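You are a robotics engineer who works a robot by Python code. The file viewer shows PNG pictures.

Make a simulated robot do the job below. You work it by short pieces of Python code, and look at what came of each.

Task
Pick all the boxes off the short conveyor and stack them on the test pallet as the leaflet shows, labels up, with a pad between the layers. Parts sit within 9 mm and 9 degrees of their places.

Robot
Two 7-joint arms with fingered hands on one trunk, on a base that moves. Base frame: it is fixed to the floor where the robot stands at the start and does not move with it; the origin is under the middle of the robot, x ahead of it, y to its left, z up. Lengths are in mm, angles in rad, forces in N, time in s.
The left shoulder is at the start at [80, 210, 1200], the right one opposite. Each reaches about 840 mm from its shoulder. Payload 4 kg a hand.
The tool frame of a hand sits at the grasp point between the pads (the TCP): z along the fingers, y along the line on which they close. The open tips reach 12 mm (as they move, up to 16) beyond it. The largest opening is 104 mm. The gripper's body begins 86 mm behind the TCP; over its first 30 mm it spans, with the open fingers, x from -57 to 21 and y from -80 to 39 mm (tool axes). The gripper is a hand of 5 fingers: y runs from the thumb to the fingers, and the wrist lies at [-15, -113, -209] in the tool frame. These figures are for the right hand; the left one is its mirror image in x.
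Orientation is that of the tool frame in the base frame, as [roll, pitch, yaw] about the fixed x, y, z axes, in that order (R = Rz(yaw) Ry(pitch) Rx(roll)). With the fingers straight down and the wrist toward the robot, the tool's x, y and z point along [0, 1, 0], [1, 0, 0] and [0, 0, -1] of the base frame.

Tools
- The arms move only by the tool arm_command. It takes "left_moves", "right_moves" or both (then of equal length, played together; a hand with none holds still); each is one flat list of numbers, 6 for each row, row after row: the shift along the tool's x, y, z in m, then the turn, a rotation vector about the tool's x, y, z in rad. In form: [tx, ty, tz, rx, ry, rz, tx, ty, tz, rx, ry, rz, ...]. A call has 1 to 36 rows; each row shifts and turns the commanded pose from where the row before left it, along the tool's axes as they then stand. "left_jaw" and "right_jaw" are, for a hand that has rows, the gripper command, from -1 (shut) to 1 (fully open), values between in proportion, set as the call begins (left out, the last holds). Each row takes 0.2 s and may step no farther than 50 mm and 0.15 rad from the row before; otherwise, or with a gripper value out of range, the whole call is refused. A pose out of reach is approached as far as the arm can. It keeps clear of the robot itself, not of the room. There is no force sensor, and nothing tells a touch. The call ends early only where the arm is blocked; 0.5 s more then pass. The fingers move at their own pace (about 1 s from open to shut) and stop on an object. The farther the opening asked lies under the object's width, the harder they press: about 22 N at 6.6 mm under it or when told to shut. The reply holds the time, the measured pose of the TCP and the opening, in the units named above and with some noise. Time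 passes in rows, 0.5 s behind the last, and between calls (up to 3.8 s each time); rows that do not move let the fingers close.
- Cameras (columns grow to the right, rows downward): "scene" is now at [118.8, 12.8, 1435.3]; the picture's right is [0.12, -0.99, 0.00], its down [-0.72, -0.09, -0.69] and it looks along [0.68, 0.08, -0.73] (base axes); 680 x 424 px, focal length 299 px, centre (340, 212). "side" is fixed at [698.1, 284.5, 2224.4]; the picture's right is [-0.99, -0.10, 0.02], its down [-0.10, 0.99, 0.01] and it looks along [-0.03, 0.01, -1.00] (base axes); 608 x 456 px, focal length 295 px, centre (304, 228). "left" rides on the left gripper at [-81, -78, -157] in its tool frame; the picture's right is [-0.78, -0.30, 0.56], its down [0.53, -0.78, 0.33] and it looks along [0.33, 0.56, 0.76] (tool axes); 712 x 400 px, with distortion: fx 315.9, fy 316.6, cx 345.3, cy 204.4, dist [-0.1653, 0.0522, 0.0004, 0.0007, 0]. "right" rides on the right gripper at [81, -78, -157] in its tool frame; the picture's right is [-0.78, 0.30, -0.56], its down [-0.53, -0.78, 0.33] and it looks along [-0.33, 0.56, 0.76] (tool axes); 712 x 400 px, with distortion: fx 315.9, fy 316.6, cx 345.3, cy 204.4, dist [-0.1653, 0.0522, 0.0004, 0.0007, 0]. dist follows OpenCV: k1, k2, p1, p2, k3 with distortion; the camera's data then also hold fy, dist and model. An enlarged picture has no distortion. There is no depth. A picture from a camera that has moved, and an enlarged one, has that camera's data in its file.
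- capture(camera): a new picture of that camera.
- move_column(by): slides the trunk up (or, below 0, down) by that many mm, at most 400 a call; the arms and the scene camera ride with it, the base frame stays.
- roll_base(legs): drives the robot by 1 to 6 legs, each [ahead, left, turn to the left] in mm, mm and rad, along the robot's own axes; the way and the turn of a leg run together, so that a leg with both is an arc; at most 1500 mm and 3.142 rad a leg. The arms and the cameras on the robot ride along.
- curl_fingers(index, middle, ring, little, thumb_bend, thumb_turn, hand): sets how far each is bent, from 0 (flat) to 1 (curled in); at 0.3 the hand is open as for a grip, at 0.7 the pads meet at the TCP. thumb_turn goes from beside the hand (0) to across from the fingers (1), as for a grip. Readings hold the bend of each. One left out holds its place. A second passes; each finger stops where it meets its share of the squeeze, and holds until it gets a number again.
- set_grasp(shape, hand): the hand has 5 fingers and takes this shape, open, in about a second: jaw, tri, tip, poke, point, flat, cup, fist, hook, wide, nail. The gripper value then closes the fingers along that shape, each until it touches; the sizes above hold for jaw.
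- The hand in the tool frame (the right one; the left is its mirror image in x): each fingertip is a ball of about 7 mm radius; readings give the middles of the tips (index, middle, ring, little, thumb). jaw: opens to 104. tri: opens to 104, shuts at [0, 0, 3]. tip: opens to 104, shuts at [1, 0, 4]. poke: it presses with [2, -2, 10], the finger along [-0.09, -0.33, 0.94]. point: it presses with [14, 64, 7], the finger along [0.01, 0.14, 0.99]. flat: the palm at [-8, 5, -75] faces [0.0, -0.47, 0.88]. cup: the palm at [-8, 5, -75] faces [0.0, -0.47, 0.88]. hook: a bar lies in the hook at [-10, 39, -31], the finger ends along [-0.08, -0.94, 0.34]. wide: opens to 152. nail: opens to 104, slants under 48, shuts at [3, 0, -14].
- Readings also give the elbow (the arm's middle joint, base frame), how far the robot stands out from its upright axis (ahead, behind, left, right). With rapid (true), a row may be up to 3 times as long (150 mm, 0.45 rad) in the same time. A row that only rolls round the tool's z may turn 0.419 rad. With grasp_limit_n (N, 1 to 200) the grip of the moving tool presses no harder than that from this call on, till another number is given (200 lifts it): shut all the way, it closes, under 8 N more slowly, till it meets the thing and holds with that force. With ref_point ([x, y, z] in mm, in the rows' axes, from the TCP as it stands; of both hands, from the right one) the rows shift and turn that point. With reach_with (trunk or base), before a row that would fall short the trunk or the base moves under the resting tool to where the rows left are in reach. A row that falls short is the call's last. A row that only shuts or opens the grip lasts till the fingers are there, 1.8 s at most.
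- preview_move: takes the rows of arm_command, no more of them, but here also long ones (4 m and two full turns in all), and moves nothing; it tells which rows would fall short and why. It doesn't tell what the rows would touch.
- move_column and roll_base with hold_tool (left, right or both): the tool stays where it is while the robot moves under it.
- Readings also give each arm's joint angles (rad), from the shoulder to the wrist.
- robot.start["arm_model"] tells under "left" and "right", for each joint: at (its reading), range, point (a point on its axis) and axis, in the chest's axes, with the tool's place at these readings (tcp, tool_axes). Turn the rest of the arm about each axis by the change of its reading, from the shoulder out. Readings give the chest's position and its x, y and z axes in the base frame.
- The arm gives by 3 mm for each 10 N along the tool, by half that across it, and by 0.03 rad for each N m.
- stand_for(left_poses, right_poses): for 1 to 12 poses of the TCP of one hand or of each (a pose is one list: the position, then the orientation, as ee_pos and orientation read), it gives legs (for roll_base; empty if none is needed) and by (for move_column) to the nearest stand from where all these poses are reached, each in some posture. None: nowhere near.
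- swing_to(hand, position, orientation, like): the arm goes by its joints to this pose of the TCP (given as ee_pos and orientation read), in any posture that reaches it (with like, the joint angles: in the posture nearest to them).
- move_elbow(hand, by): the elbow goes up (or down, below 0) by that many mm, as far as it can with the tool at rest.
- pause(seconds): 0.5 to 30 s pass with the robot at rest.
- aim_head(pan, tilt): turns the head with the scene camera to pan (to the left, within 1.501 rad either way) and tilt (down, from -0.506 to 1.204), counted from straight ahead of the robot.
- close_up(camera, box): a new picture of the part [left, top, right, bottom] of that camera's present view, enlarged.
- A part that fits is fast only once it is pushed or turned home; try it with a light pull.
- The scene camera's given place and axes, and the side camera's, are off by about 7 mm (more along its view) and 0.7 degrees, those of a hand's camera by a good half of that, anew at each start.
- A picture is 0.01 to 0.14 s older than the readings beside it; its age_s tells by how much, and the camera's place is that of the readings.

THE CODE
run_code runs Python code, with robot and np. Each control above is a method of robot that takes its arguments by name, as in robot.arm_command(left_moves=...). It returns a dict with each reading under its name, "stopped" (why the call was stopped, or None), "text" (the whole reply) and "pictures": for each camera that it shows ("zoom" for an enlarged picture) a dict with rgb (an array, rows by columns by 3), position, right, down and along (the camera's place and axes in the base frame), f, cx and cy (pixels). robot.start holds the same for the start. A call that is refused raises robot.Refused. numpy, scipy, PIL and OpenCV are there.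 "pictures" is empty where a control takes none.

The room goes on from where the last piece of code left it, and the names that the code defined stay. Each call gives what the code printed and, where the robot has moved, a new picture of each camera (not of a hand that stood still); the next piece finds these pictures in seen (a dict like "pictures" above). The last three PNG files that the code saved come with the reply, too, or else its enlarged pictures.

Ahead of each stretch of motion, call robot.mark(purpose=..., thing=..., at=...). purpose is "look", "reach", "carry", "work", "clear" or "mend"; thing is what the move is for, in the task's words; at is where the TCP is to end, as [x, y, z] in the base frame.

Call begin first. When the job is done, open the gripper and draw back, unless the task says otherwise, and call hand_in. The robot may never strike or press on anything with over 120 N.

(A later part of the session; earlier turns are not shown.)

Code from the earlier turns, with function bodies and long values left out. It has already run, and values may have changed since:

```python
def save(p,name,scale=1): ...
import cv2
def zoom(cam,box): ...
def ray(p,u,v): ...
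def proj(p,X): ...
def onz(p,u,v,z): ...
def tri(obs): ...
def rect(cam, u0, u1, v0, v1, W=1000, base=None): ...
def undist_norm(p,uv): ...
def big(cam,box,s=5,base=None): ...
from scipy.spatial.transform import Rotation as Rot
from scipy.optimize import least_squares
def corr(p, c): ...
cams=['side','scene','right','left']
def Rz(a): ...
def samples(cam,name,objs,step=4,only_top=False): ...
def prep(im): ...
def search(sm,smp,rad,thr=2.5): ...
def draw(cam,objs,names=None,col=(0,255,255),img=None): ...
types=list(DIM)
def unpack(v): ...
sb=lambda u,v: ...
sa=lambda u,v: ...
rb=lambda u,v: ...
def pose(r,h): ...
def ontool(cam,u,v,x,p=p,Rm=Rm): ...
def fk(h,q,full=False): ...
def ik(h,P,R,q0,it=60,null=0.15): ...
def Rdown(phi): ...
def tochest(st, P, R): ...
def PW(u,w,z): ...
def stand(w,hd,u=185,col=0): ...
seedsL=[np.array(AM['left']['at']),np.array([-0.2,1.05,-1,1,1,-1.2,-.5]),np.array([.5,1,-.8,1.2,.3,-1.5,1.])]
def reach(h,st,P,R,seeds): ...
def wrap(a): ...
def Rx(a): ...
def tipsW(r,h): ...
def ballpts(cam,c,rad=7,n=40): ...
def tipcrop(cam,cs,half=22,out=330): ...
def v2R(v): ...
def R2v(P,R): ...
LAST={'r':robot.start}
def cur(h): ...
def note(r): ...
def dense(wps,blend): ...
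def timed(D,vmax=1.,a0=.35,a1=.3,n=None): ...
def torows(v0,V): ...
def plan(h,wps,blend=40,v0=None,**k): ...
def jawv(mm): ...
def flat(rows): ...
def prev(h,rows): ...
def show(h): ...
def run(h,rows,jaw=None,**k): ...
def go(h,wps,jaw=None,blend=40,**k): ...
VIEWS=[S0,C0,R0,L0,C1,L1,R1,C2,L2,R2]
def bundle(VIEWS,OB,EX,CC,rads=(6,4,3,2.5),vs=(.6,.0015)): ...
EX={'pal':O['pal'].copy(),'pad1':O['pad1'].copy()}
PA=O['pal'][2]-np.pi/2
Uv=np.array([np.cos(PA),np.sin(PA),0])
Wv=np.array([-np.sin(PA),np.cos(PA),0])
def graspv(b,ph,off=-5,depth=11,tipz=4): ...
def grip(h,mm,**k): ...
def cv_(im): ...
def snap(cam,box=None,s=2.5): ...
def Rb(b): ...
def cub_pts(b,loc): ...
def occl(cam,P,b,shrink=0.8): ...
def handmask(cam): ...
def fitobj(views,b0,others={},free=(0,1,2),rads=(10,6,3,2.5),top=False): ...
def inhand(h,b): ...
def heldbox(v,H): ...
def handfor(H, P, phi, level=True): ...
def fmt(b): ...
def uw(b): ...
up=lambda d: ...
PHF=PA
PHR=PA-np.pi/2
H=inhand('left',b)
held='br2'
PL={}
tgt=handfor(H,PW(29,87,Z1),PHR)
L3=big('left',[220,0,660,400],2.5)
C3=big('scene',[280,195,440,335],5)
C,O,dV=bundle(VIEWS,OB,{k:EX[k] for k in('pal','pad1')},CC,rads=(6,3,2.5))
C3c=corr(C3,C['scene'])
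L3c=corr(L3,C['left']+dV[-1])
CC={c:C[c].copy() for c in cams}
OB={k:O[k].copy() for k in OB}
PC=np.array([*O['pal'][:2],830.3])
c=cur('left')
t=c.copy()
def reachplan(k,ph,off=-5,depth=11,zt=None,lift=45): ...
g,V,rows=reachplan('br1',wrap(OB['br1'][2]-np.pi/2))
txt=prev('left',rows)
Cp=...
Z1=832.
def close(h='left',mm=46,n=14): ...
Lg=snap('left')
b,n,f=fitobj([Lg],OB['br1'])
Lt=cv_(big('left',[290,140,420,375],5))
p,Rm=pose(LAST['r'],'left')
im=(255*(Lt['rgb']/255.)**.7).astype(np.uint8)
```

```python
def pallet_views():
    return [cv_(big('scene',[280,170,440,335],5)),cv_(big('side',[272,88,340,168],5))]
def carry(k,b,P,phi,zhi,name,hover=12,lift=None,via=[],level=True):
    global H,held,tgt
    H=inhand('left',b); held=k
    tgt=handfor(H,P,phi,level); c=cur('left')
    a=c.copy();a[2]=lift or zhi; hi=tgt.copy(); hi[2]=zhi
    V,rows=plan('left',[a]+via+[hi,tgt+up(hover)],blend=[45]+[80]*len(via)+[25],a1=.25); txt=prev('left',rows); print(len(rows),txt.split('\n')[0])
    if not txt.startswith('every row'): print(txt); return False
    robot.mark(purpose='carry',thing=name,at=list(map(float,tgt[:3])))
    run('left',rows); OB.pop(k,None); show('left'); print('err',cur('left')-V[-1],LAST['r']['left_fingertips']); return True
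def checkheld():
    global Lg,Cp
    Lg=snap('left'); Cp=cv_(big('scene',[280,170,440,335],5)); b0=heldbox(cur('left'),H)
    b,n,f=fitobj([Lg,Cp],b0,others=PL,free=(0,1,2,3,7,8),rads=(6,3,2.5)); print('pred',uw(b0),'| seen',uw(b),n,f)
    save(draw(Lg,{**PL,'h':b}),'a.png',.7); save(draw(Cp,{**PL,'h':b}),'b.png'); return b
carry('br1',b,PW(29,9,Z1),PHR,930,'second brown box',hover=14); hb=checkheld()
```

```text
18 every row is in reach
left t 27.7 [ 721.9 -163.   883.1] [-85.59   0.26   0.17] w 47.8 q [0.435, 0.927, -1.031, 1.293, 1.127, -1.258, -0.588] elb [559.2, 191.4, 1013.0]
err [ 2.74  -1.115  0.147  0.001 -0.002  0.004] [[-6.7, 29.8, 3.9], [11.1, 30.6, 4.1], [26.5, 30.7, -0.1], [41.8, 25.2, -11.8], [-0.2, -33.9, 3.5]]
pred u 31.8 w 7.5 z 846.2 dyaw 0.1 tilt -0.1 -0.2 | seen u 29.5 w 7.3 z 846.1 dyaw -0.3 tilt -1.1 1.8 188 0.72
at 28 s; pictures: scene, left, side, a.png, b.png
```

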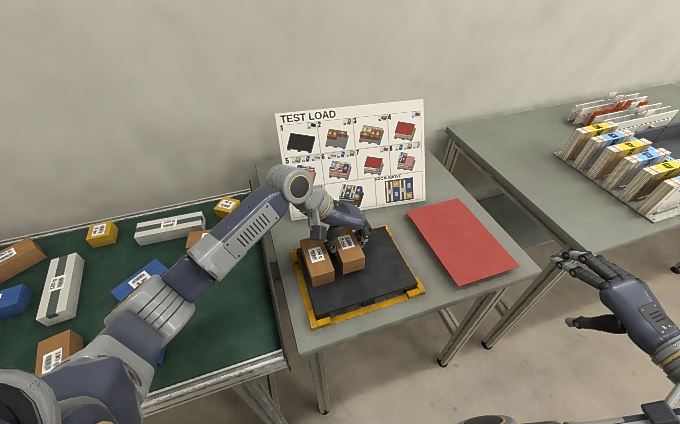

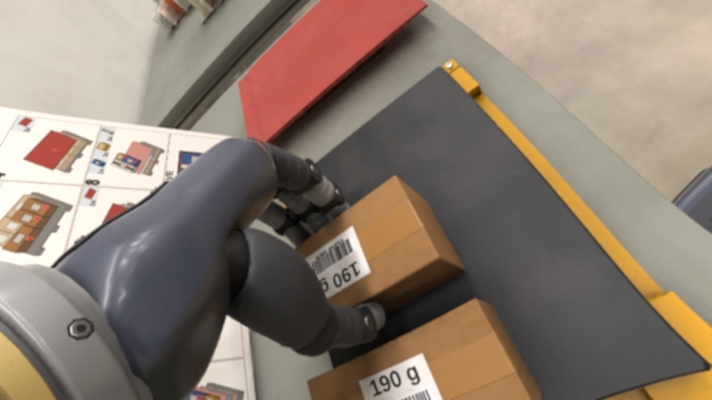

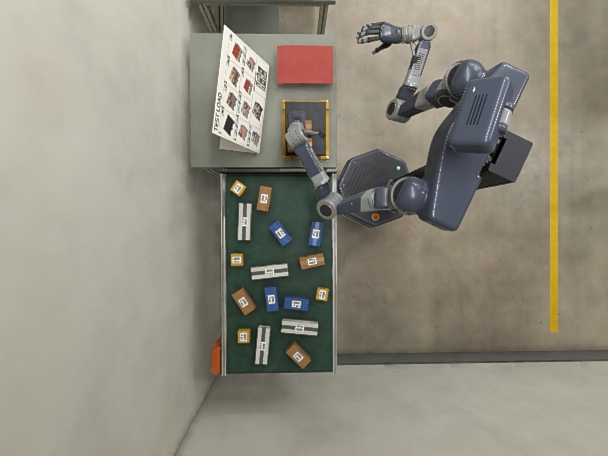

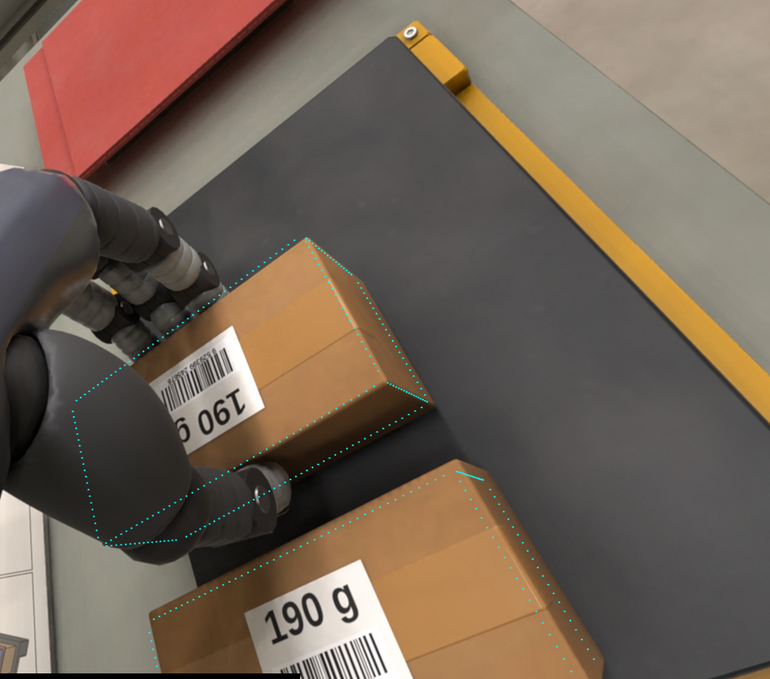

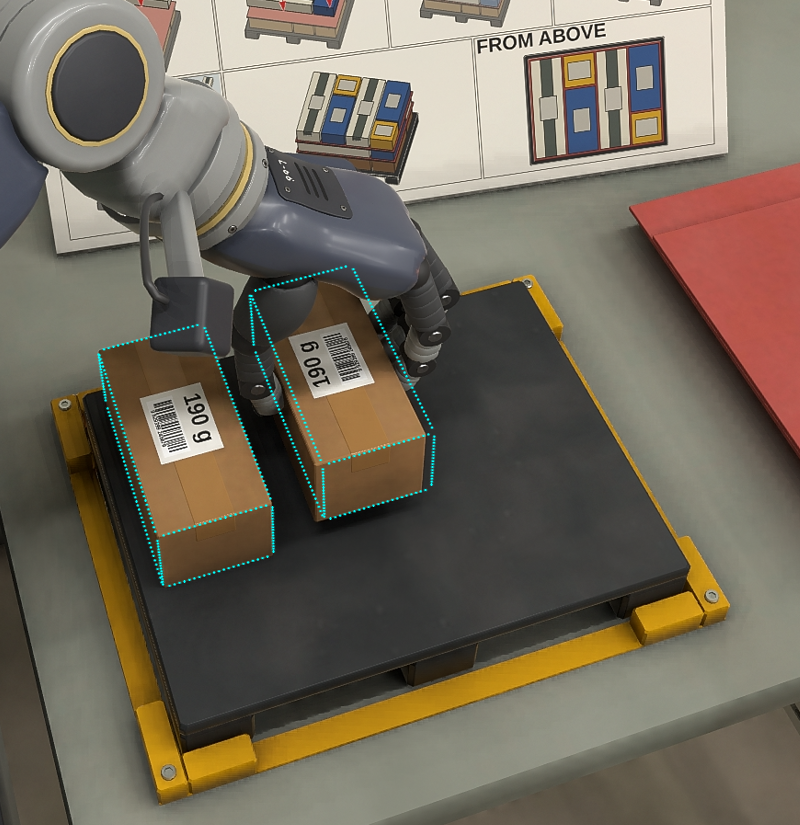

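```python
b0=heldbox(cur('left'),H)
for nm,vw in(('hand',Lg),('scene',Cp)):
    for fr in((0,1,2),(0,1,2,3),(0,1,2,3,7,8)):
        a,n,f=fitobj([vw],PL['A'],others={'h':b0},free=fr,rads=(14,8,4,2.5)); print(nm,'A',uw(a),n,f)
    for fr in((0,1,2),(0,1,2,3,7,8)):
        a,n,f=fitobj([vw],b0,others=PL,free=fr,rads=(12,8,4,2.5)); print(nm,'held',uw(a),n,f)
    a,n,f=fitobj([vw],EX['pal'],others={**PL,'h':b0},free=(0,1,2),rads=(10,6,4,2.5),top=True); print(nm,'pal',uw(a),n,f)
Sp=cv_(big('side',[272,88,340,168],5))
a,n,f=fitobj([Sp],b0,others=PL,rads=(8,4,2.5)); print('side held',uw(a),n,f)
save(draw(Sp,{**PL,'h':b0,'pal':EX['pal']}),'a.png',2.5)
print(LAST['r']['chest position'],LAST['r']['chest axes'])
```

```text
hand A u 27.1 w 84.2 z 830.3 dyaw 0.0 tilt 0.0 0.0 93 0.84
hand A u 26.9 w 84.5 z 832.0 dyaw 0.1 tilt 0.0 0.0 98 0.81
hand A u 27.3 w 84.6 z 831.5 dyaw 0.1 tilt 0.2 -0.4 101 0.83
hand held u 28.9 w 9.3 z 846.2 dyaw 0.2 tilt -0.1 -0.2 133 0.6
hand held u 28.2 w 9.4 z 845.4 dyaw -0.3 tilt 0.6 2.1 149 0.89
hand pal u -2.7 w -2.7 z 824.6 dyaw -0.1 tilt 0.0 0.0 149 0.87
scene A u 29.5 w 86.7 z 830.3 dyaw 0.2 tilt 0.0 0.0 197 0.93
scene A u 29.8 w 86.6 z 829.8 dyaw 0.2 tilt 0.0 0.0 198 0.94
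scene A u 30.3 w 86.6 z 829.1 dyaw 0.2 tilt 0.3 -0.2 201 0.97
scene held u 32.2 w 11.9 z 846.2 dyaw 0.5 tilt -0.1 -0.2 169 0.8
scene held u 37.9 w 1.4 z 830.3 dyaw -4.2 tilt -6.1 3.0 166 0.58
scene pal u 0.1 w 0.0 z 824.6 dyaw -0.0 tilt 0.0 0.0 244 0.85
side held u 32.8 w 9.7 z 846.2 dyaw -0.4 tilt -0.1 -0.2 124 0.74
[185.6, -19.4, 1200.8] [[0.9412, -0.338, -0.0027], [0.338, 0.9412, 0.0003], [0.0024, -0.0012, 1.0]]
at 28 s; pictures: a.png
```

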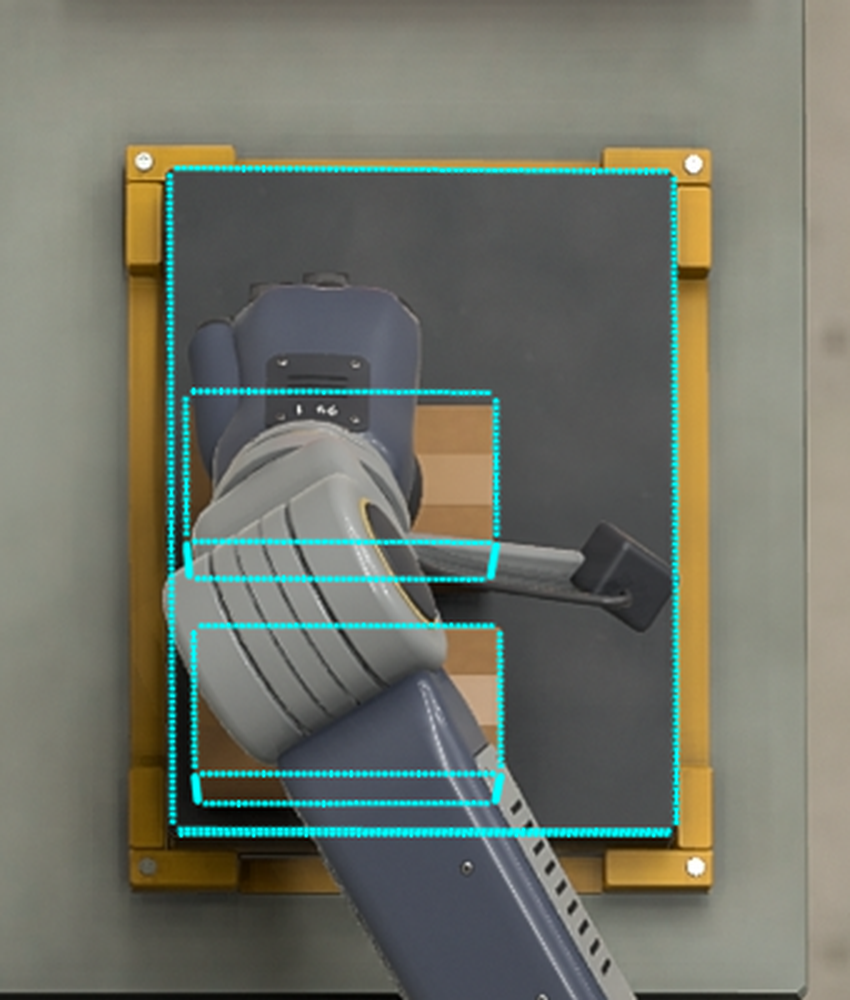

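```python
def regcam(vw,objs,occ={},rads=(14,8,4,2.5),tops=('pal','pad1','pad2','P1','P2')):
    c=np.zeros(6)
    def cam(c):
        q=dict(vw); R=Rot.from_rotvec(c[3:]).as_matrix(); q['position']=vw['position']+c[:3]
        for k in('right','down','along'): q[k]=R@vw[k]
        return q
    prep(vw)
    for rad in rads:
        M=[]
        for k in objs:
            m=search(vw['sm'],samples(cam(c),k,{**occ,**objs},step=3,only_top=k in tops),rad)
            if len(m)>5: M.append((k,*[np.array([x[j] for x in m]) for j in range(4)]))
        def res(c):
            q=cam(c); return np.r_[np.concatenate([((proj(q,cub_pts(objs[k],loc))-uv)*n).sum(1)*w for k,loc,uv,n,w in M]),c/[2,2,1,.001,.001,.002]]
        s=least_squares(res,c,loss='cauchy',f_scale=max(1,rad/3),x_scale='jac'); c=s.x
    print('cam shift uw',round(c[:3]@Uv,1),round(c[:3]@Wv,1),round(c[2],1),np.degrees(c[3:]).round(2),len(s.fun),round(float(np.mean(np.abs(s.fun)<1)),2))
    return cam(c),c
def shiftv(v,du=0,dw=0,dz=0,dyaw=0):
    t=np.array(v,float); t[:3]+=du*Uv+dw*Wv+[0,0,dz]; t[3]+=np.radians(dyaw); return t
def pivot(v,pt,ang,shift=np.zeros(3)):
    R=v2R(v); W=v[:3]+R@pt; R2=R@Rx(np.radians(ang)); return R2v(W+shift-R2@pt,R2)
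def nudge_rows(side,dist,dirv,ang=20,dz=-2):
    # side 'fingers': the fingers push, the thumb is tipped up; 'thumb': the reverse
    r=LAST['r']; ft=np.array(r['left_fingertips']); c=cur('left')
    pt=ft[:3].mean(0)*[0,1,1] if side=='fingers' else ft[4]*[0,1,1]; sg=1 if side=='fingers' else -1
    V=[pivot(c,pt,sg*ang*a,dirv*d+[0,0,dz*a]) for a,d in((.2,.4),(.5,1),(.8,1.5),(1,3))]
    n=int(np.ceil((dist-3)/7))
    V+=[pivot(c,pt,sg*ang,dirv*(3+(dist-3)*(1-(1-(i+1)/n)**1.3))+[0,0,dz]) for i in range(n)]
    return np.array(V),torows(c,V)
c=cur('left'); t=shiftv(c,-2.4,-3,868.7-c[2])
go('left',[shiftv(t,dz=7),t],vmax=.25,blend=5)
grip('left',57)
Lg=snap('left'); Lr,cs=regcam(Lg,{'pal':EX['pal'],**PL},{'h':heldbox(cur('left'),H)})
b0=np.r_[PW(29.5,9,0)[:2],PA,830.3,H[2]]; hb,n,f=fitobj([Lr],b0,others=PL,rads=(8,4,2.5)); print(uw(hb),n,f)
ft=tipsW(LAST['r'],'left')+cs[:3]; print('tips w',(ft-PC)@Wv,'z',ft[:,2])
save(draw(Lr,{**PL,'pal':EX['pal'],'h':hb}),'a.png',.8)
V,rows=nudge_rows('fingers',21,Wv); print(prev('left',rows))
```

```text
2 rows; err [-0.4  0.5  2.1] [-0.   -0.11  0.11]
left t 28.4 [ 719.4 -165.7  870.8] [-85.59   0.15   0.29] w 47.8 q [0.428, 0.901, -1.04, 1.278, 1.11, -1.23, -0.602] elb [557.4, 189.2, 1008.5]
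left t 29.7 [ 719.1 -165.7  868.4] [-85.59   0.26   0.17] w 57.7 q [0.426, 0.901, -1.04, 1.276, 1.112, -1.229, -0.6] elb [557.4, 189.2, 1008.5]
[[-6.0, 35.9, 4.1], [11.5, 34.8, 3.7], [28.2, 36.1, -0.5], [42.0, 37.5, -12.2], [0.0, -37.4, 2.5]] [0.48, 0.48, 0.48, 0.48, 0.48, 1.0]
cam shift uw 0.9 2.3 0.6 [-0.15  0.13 -0.02] 225 0.88
u 29.8 w 8.4 z 830.3 dyaw -0.6 tilt 0.0 0.0 143 0.72
tips w [-27.256 -26.573 -28.287 -30.066  45.874] z [864.717 865.175 869.419 881.153 866.672]
every row is in reach
left fingertips at the last pose, as now bent (base frame): [[713.0, -180.0, 862.0], [730.0, -178.0, 863.0], [747.0, -179.0, 866.0], [761.0, -184.0, 877.0], [714.0, -111.0, 889.0]]
at 30 s; pictures: scene, left, side, a.png
```

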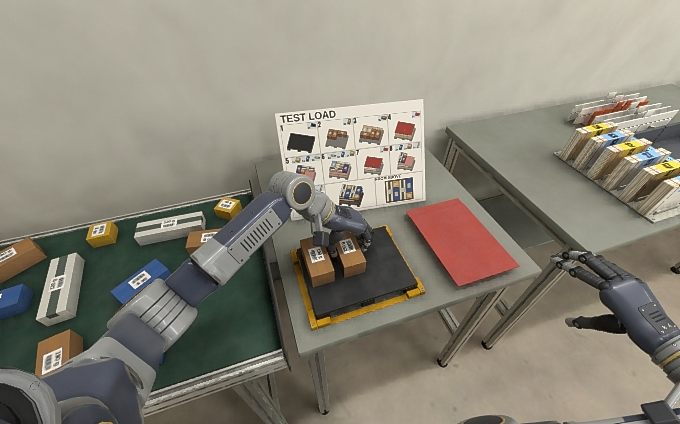

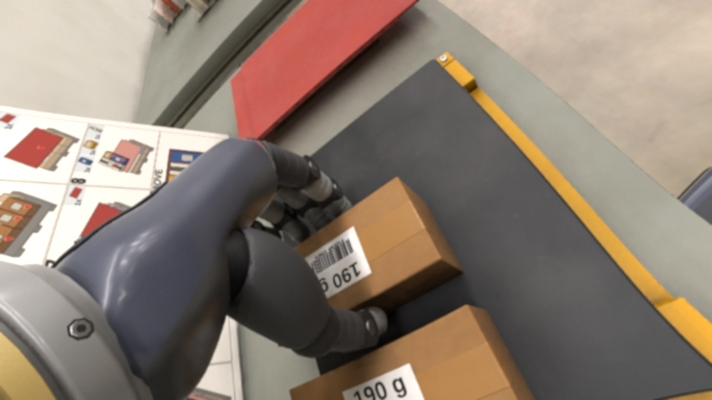

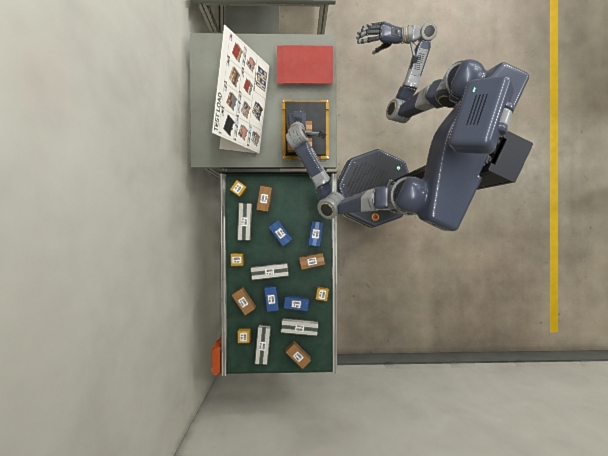

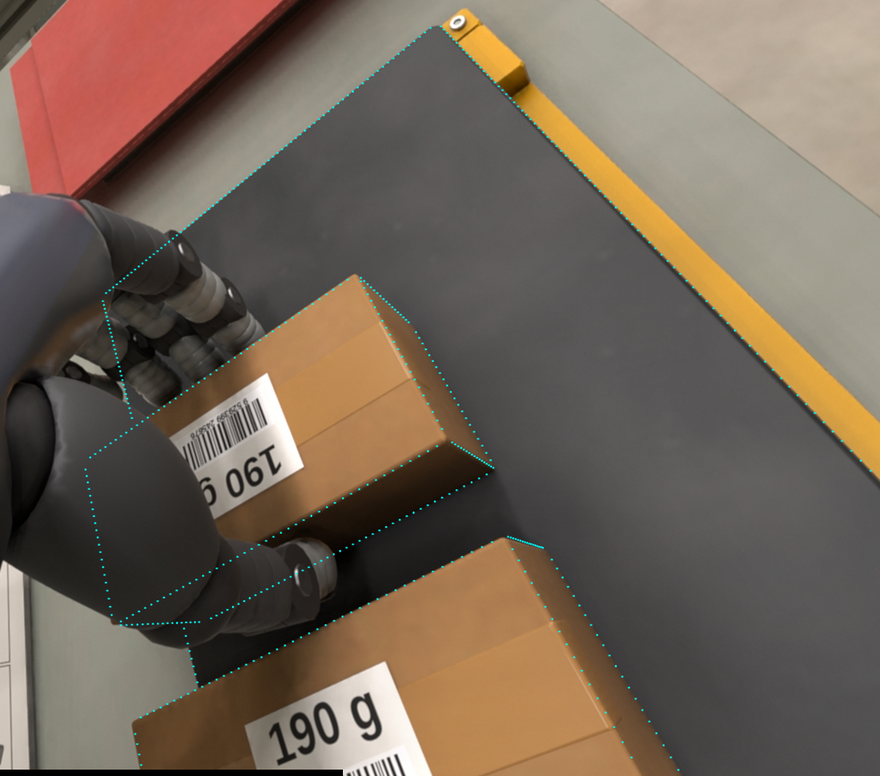

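```python
V,rows=nudge_rows('fingers',21.8,Wv)
robot.mark(purpose='work',thing='second brown box (nudge into its place)',at=list(map(float,V[-1][:3])))
run('left',rows); show('left'); print(cur('left')-V[-1],LAST['r']['left_fingertips'])
def checkplaced(name,u,w,yaw,z,dims,show_=True):
    global Lg,Cp,Lr
    b0=np.r_[PW(u,w,0)[:2],yaw,z,dims]
    Lg=snap('left'); Lr,cs=regcam(Lg,{'pal':EX['pal'],**PL},{'h':b0}); Cp=cv_(big('scene',[280,160,440,335],5))
    a,n,f=fitobj([Lr],b0,others=PL,rads=(10,6,3,2.5)); print('hand ',uw(a),n,f)
    a2,n,f=fitobj([Cp],a[:7],others=PL,rads=(6,3,2.5)); print('scene',uw(a2),n,f)
    save(draw(Lr,{**PL,'pal':EX['pal'],name:a}),'a.png',.7); save(draw(Cp,{**PL,name:a2}),'b.png')
    return (a[:7]+a2[:7])/2
DM={t:[v[4:7].copy() for k,v in OB.items() if k[:2]==t][0] for t in types}
pb=checkplaced('B',29,29,PA,830.3,DM['br'])
```

```text
left t 31.4 [ 716.4 -147.6  878.4] [-85.5   20.66   0.24] w 57.9 q [0.265, 1.087, -1.1, 1.141, 1.047, -1.482, -0.445] elb [592.7, 151.1, 1052.6]
[-0.706 -0.561 -0.015  0.     0.007  0.001] [[-6.0, 35.9, 4.1], [10.9, 35.9, 3.4], [28.2, 36.1, -0.5], [42.0, 37.5, -12.2], [0.0, -37.4, 2.5]]
cam shift uw 1.8 1.5 1.5 [-0.19  0.24 -0.1 ] 287 0.87
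hand  u 30.2 w 26.2 z 830.3 dyaw -1.8 tilt 0.0 0.0 118 0.85
scene u 30.1 w 25.9 z 830.3 dyaw -1.9 tilt 0.0 0.0 168 0.87
at 31 s; pictures: scene, left, side, a.png, b.png
```

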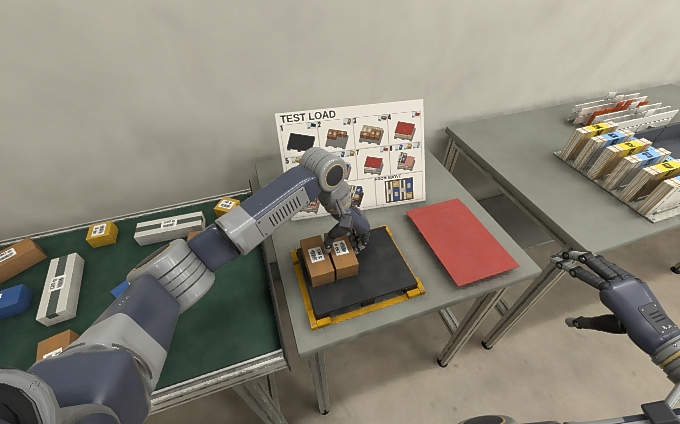

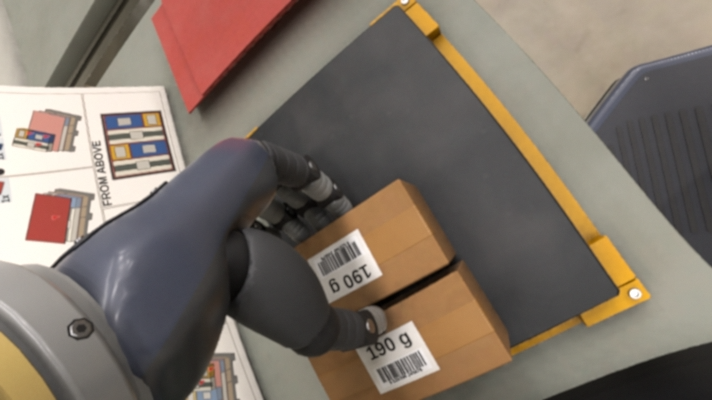

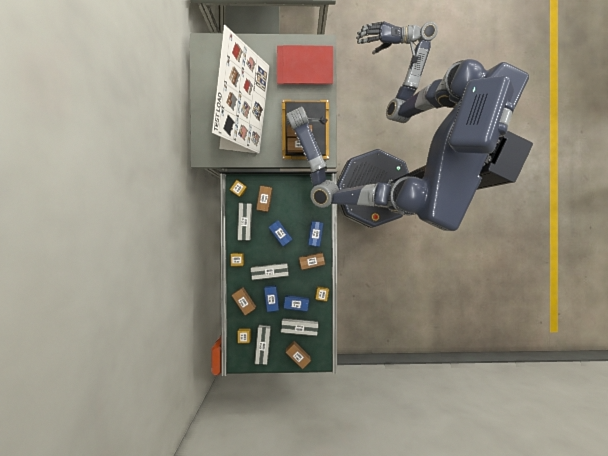

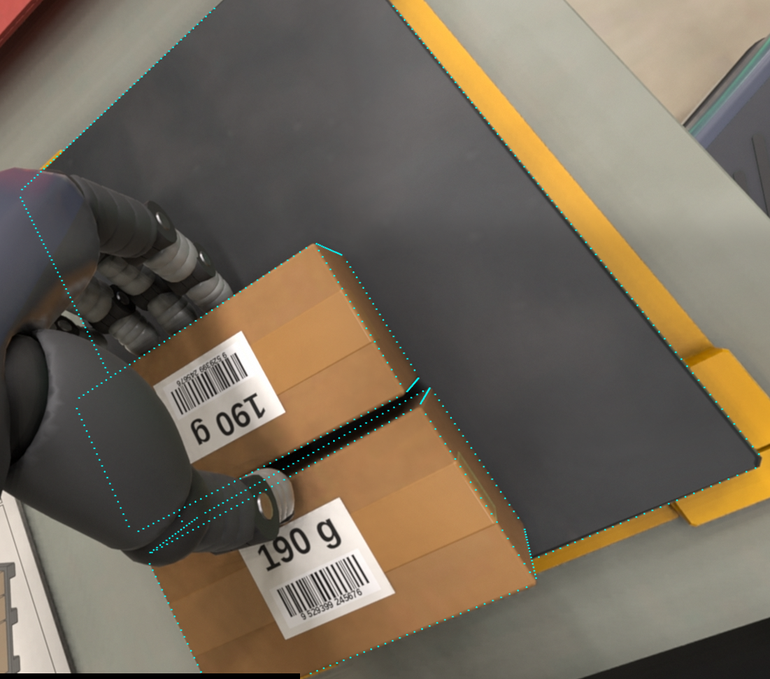

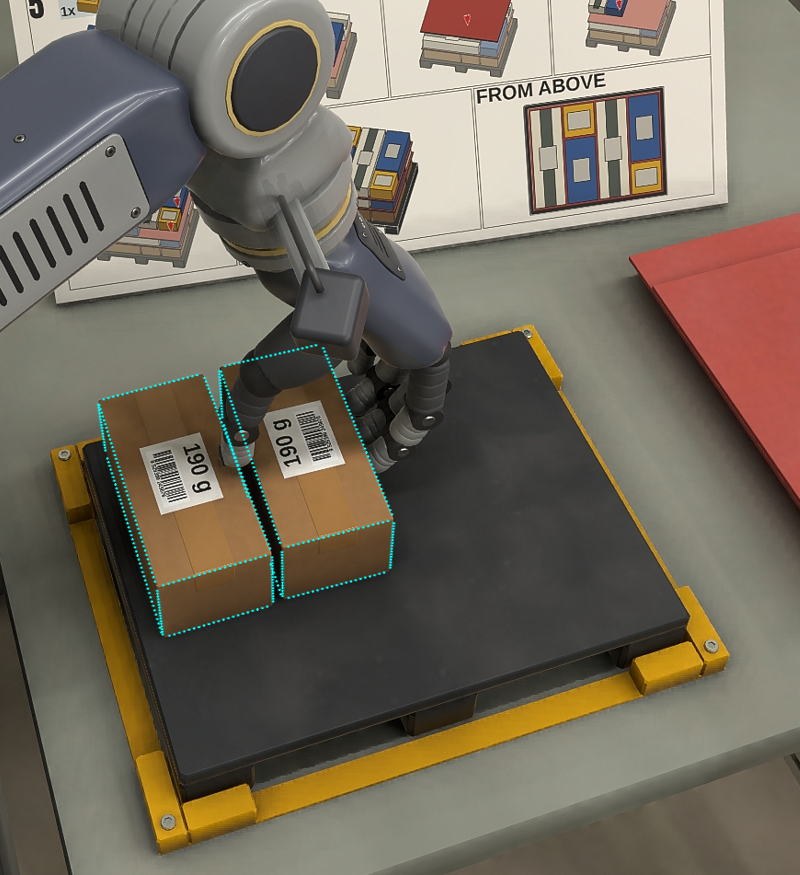

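```python
c=cur('left'); t=shiftv(c,0,3.5,0,1.5); run('left',torows(c,[(c+t)/2,t])); show('left')
pb=checkplaced('B',30,29,PA,830.3,DM['br']); PL['B']=pb
def basest():
    r=LAST['r']; x,y,hd=r['robot x, y, heading']; return np.array([x,y,hd,r['chest position'][2]-1200])
HOME=basest(); print(HOME)
def margin(v,st,h='left'):
    return reach(h,st,v[:3],v2R(v),seedsL)[0]
for k,ph in(('br5',39),('br6',51),('br4',-72)):
    g=graspv(OB[k],np.radians(ph))
    print(k,[(d,round(min(margin(g+up(z),HOME+np.r_[d*Wv[:2],0,0]) for z in(0,70)),2)) for d in(0,100,150,180,210,240)])
```

```text
left t 32.1 [ 716.9 -141.8  879. ] [-84.21  20.6    0.  ] w 57.9 q [0.278, 1.082, -1.098, 1.154, 1.04, -1.484, -0.426] elb [593.2, 154.6, 1052.7]
cam shift uw 1.5 1.7 0.6 [-0.18  0.27 -0.19] 307 0.82
hand  u 30.8 w 30.1 z 830.3 dyaw -1.0 tilt 0.0 0.0 117 0.88
scene u 30.7 w 30.0 z 830.3 dyaw -1.1 tilt 0.0 0.0 147 0.94
[185.5   -17.7    -0.344   0.8  ]
br5 [(0, -1), (100, -1), (150, -1), (180, np.float64(0.18)), (210, np.float64(0.34)), (240, np.float64(0.45))]
br6 [(0, -1), (100, -1), (150, np.float64(0.29)), (180, np.float64(0.49)), (210, np.float64(0.56)), (240, np.float64(0.61))]
br4 [(0, np.float64(0.02)), (100, np.float64(0.04)), (150, np.float64(0.05)), (180, np.float64(0.06)), (210, np.float64(0.08)), (240, np.float64(0.1))]
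at 32 s; pictures: scene, left, side, a.png, b.png
```

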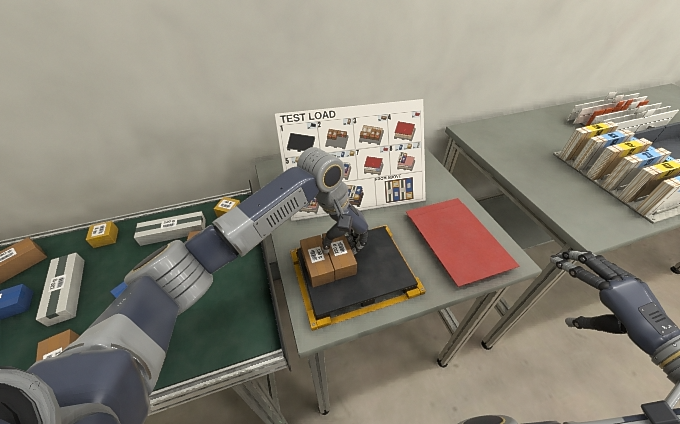

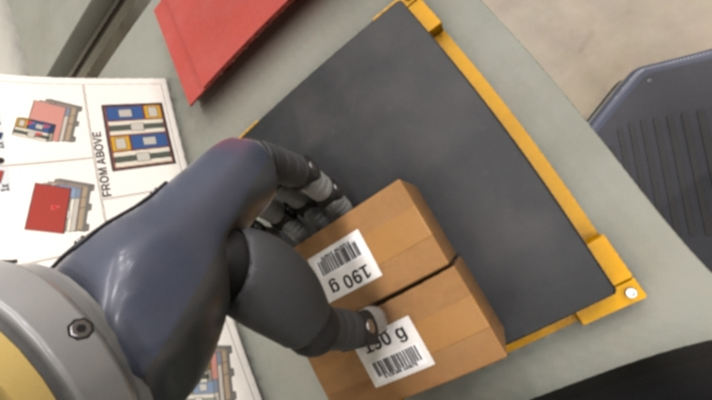

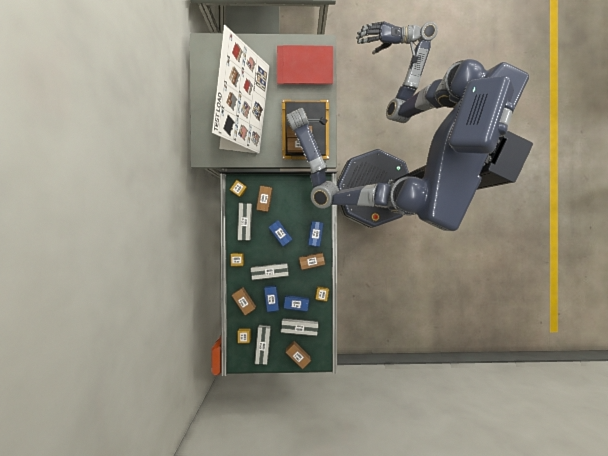

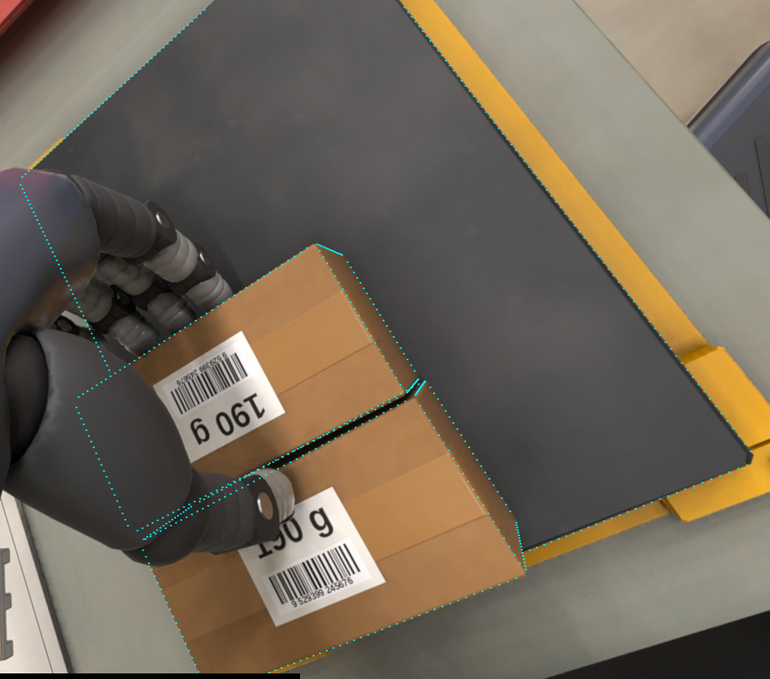

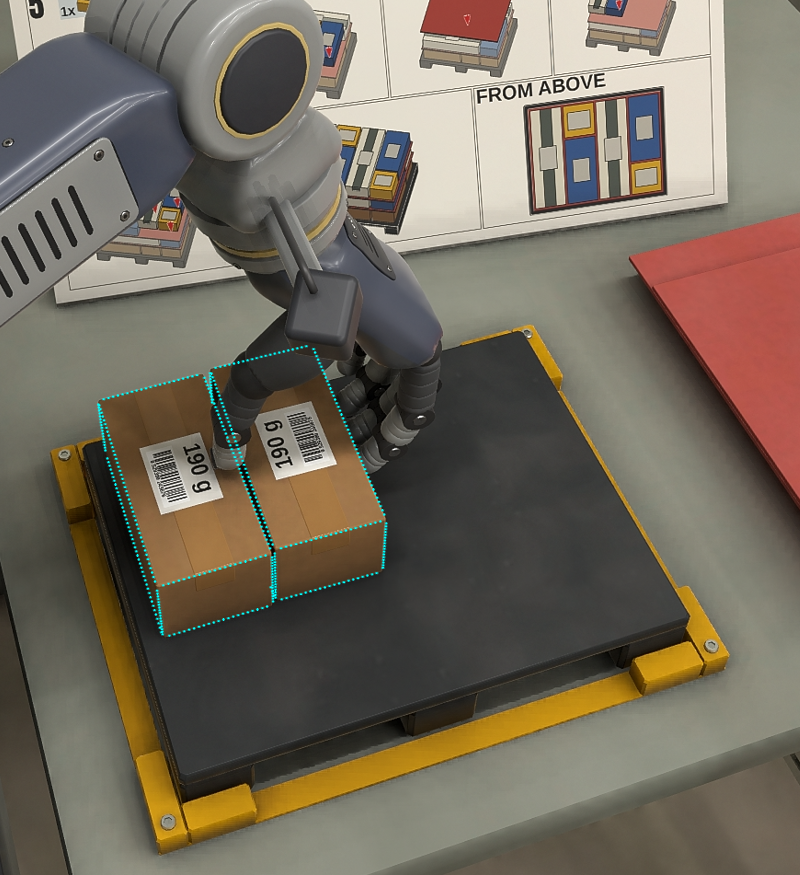

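```python
def rollto(st):
    c=basest(); d=Rz(-c[2])@np.r_[np.array(st[:2])-c[:2],0]; th=st[2]-c[2]
    if abs(th)>1e-3:
        Vm=np.array([[np.sin(th),-(1-np.cos(th))],[1-np.cos(th),np.sin(th)]])/th; d[:2]=np.linalg.solve(Vm,d[:2])
    r=note(robot.roll_base(legs=[[float(d[0]),float(d[1]),float(th) if abs(th)>.02 else 0.]])); print('base',basest())
def ok(rows,h='left'):
    txt=prev(h,rows[:36]); print(len(rows),'rows:',txt.split('\n')[0])
    if not txt.startswith('every row'): print(txt); return False
    return True
def lookbox(k):
    global Lg
    Lg=snap('left'); b,n,f=fitobj([Lg],OB[k],others={j:OB[j] for j in OB if j!=k}); P,R=pose(LAST['r'],'left')
    print(k,fmt(b),n,f,'moved',(b[:3]-OB[k][:3]).round(2),'in tool',(R.T@(np.r_[b[:2],b[3]+b[6]]-P)).round(1)); save(draw(Lg,{**OB,k:b}),'a.png',.7); return b,f
def reachbox(k,ph,name,off=-5,depth=11,shift=0,zt=None,first=[],jaw=76,via=[]):
    global g
    b=OB[k]; opts=[wrap(b[2]+i*np.pi/2) for i in (range(4) if k[:2]=='ye' else (1,3))]
    ph=min(opts,key=lambda a:abs(wrap(a-np.radians(ph)))); g=graspv(b,ph,off,depth); c=cur('left'); zt=zt or max(c[2]+45,895)
    a=c.copy();a[2]=zt; b_=g.copy(); b_[2]=max(g[2]+70,min(zt,930))
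    if shift:
        st=HOME+np.r_[shift*Wv[:2],0,0]; d=np.r_[st[:2]-basest()[:2],0,0,0,0]
        V,rows=plan('left',first+[a]+via+[g+up(65)-d],blend=25)
        if not ok(rows): return
        robot.mark(purpose='reach',thing=name,at=list(map(float,g[:3])))
        run('left',rows,jaw=jaw); show('left'); rollto(st)
        V,rows=plan('left',[g+up(30),g],blend=20,a1=.22)
        if not ok(rows): return
        run('left',rows)
    else:
        V,rows=plan('left',first+[a]+via+[b_,g],blend=[25]*(1+len(first))+[80]*len(via)+[40],a1=.22)
        if not ok(rows): return
        robot.mark(purpose='reach',thing=name,at=list(map(float,g[:3])))
        run('left',rows,jaw=jaw)
    show('left'); print('err',cur('left')-g); return lookbox(k)
bb=reachbox('br5',39,'third brown box',shift=215)
```

```text
20 rows: every row is in reach
left t 37.1 [931.  446.6 897.1] [39.09  0.21 -0.29] w 77.2 q [0.998, 1.187, -0.787, 0.602, 0.424, -1.054, 0.515] elb [541.1, 327.5, 1074.6]
base [158.5   197.5    -0.342   0.2  ]
5 rows: every row is in reach
left t 40.7 [911.3 659.4 835.9] [38.97 -0.15  0.  ] w 77.2 q [0.939, 1.134, -0.787, 0.459, 0.389, -0.89, 0.531] elb [518.7, 529.5, 1059.5]
err [-0.32  -0.783  0.248  0.001 -0.003  0.   ]
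br5 xy 909.0 665.6 z 799.2 yaw 129.1 tilt 0.0 0.0 139 0.88 moved [0.54 1.56 0.  ] in tool [ 6.3  2.2 -6.7]
at 41 s; pictures: scene, right, left, side, a.png
```

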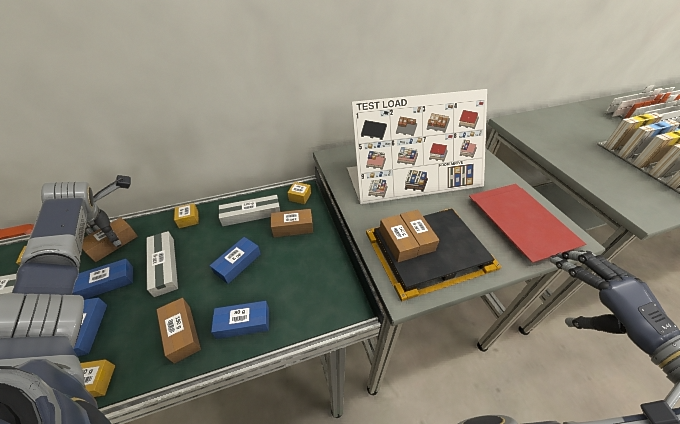

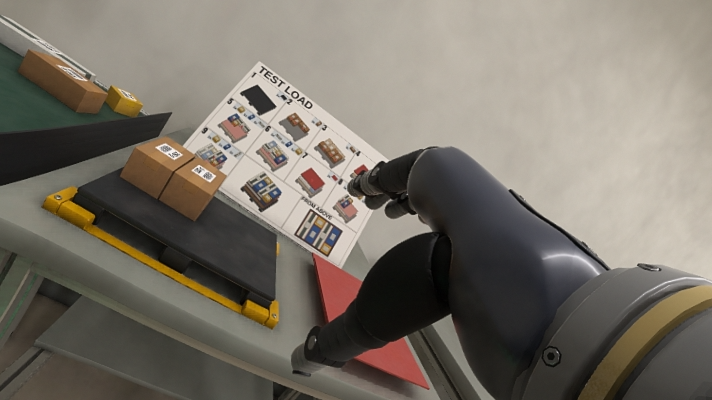

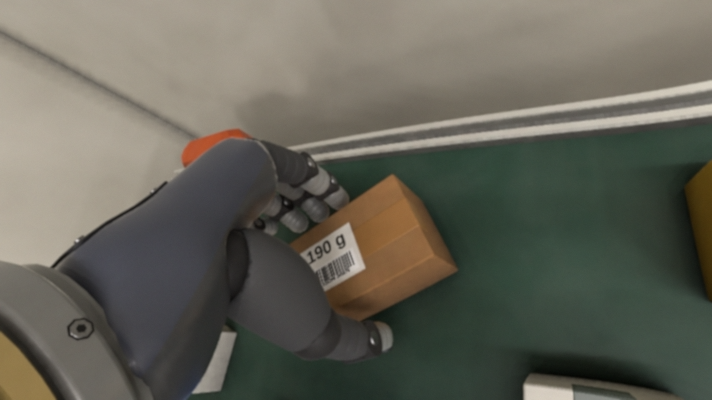

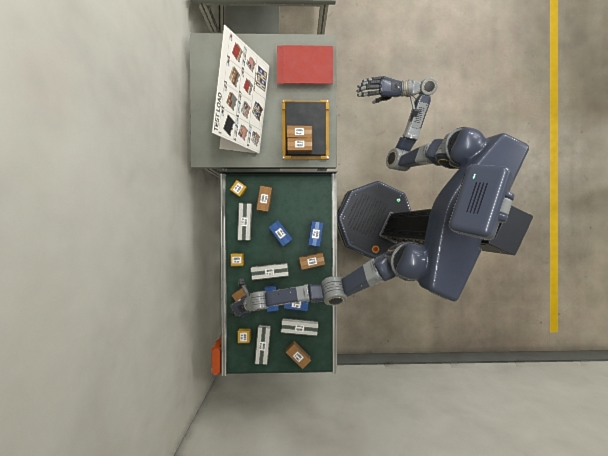

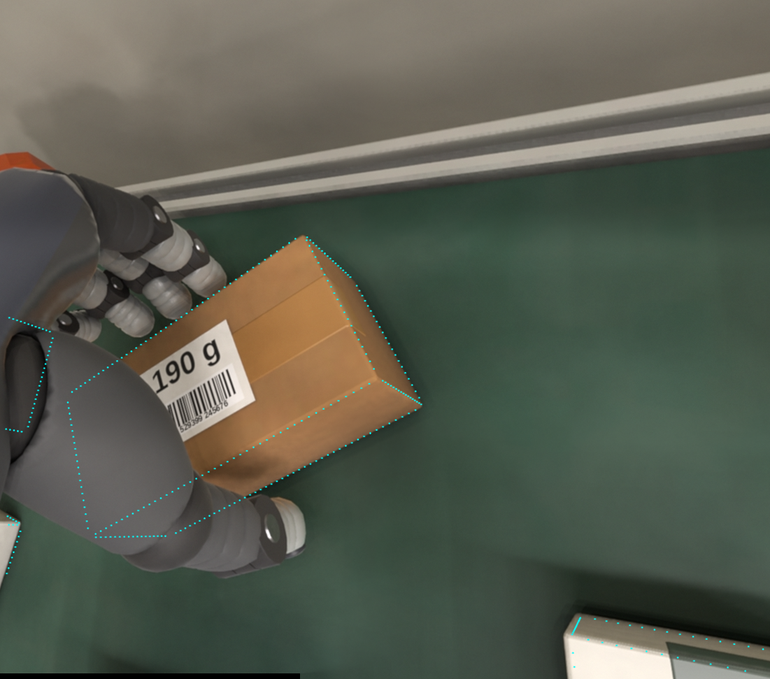

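```python
def grab(k,b,n=14):
    OB[k][:3]=b[:3]; close(n=n); b,f=lookbox(k); return b
def carry(k,b,P,phi,zhi,name,hover=14,aside=(0,0),lift=None,via=[],level=True,home=None,tilt=0):
    global H,held,tgt
    H=inhand('left',b); held=k
    tgt=handfor(H,P,phi,level); c=cur('left'); hv=shiftv(tgt,aside[0],aside[1],hover)
    a=c.copy();a[2]=lift or min(zhi,c[2]+85); hi=hv.copy(); hi[2]=zhi
    st=HOME if home is None else home; d=np.r_[st[:2]-basest()[:2],0,0,0,0]
    if np.linalg.norm(d)>25:
        V,rows=plan('left',[a]+via+[hi-d],blend=[45]+[80]*len(via))
        if not ok(rows): return False
        robot.mark(purpose='carry',thing=name,at=list(map(float,tgt[:3])))
        run('left',rows); OB.pop(k,None); show('left'); rollto(st)
        V,rows=plan('left',[(hi+hv)/2,hv],blend=15,a1=.25)
        if not ok(rows): return False
    else:
        V,rows=plan('left',[a]+via+[hi,hv],blend=[45]+[80]*len(via)+[25],a1=.25)
        if not ok(rows): return False
        robot.mark(purpose='carry',thing=name,at=list(map(float,tgt[:3])))
    run('left',rows); OB.pop(k,None); show('left'); print('err',cur('left')-V[-1],LAST['r']['left_fingertips']); return True
def checkheld():
    global Lg,Cp,Lr,CS
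    Lg=snap('left'); Cp=cv_(big('scene',[280,160,440,335],5)); b0=heldbox(cur('left'),H); print('pred ',uw(b0))
    Lr,CS=regcam(Lg,{'pal':EX['pal'],**PL},{'h':b0})
    bt,n,f=fitobj([Lg],b0,others=PL,free=(0,1,2,3,7,8),rads=(8,4,2.5))
    b0[[0,1,3]]+=CS[:3]
    b,n,f=fitobj([Lr],b0,others=PL,free=(0,1,2,3,7,8),rads=(8,4,2.5)); print('hand ',uw(b),n,f)
    b2,n,f=fitobj([Cp],b,others=PL,free=(0,1,2),rads=(6,3,2.5)); print('scene',uw(b2),n,f)
    save(draw(Lr,{**PL,'h':b}),'a.png',.7); save(draw(Cp,{**PL,'h':b}),'b.png'); return b
b=grab('br5',bb[0])
if carry('br5',b,PW(58,-58,Z1),PHF,930,'third brown box',aside=(0,-6)): hb=checkheld()
```

```text
left t 42.0 [911.8 658.2 836.5] [38.97 -0.03 -0.  ] w 48.3 q [0.939, 1.134, -0.787, 0.457, 0.389, -0.888, 0.531] elb [518.7, 529.5, 1059.5]
[[-6.8, 31.8, 4.1], [10.5, 32.1, 4.0], [27.9, 32.3, -0.1], [42.6, 30.5, -12.2], [-1.1, -32.2, 2.8]]
br5 xy 910.0 665.7 z 799.2 yaw 130.8 tilt 0.0 0.0 142 0.82 moved [1.01 0.11 0.03] in tool [ 7.   3.4 -6.2]
20 rows: every row is in reach
left t 47.3 [730.4 -23.6 928. ] [ 3.96 -0.26  0.11] w 48.4 q [-0.101, 1.119, -1.007, 1.086, 0.251, -1.639, 1.29] elb [555.2, 268.7, 1058.7]
base [189.7  -19.8   -0.34   0.  ]
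4 rows: every row is in reach
left t 50.6 [ 755.3 -238.3  883.9] [ 4.19 -0.09  0.17] w 48.7 q [-0.108, 1.045, -1.028, 1.04, 0.208, -1.552, 1.323] elb [569.0, 58.3, 1042.2]
err [-1.884  0.961  0.647  0.005 -0.001  0.003] [[-6.4, 31.8, 3.7], [10.8, 32.3, 3.9], [27.9, 32.3, -0.4], [42.6, 27.8, -12.6], [0.2, -31.8, 2.9]]
pred  u 56.2 w -62.7 z 846.7 dyaw 0.3 tilt -0.1 -0.2
cam shift uw 7.3 1.3 -1.7 [-0.01  0.01  1.34] 94 0.64
hand  u 60.3 w -62.1 z 846.0 dyaw 1.0 tilt 0.4 -0.9 106 0.78
scene u 59.2 w -62.0 z 846.0 dyaw 3.5 tilt 0.4 -0.9 55 0.65
at 51 s; pictures: scene, right, left, side, a.png, b.png
```

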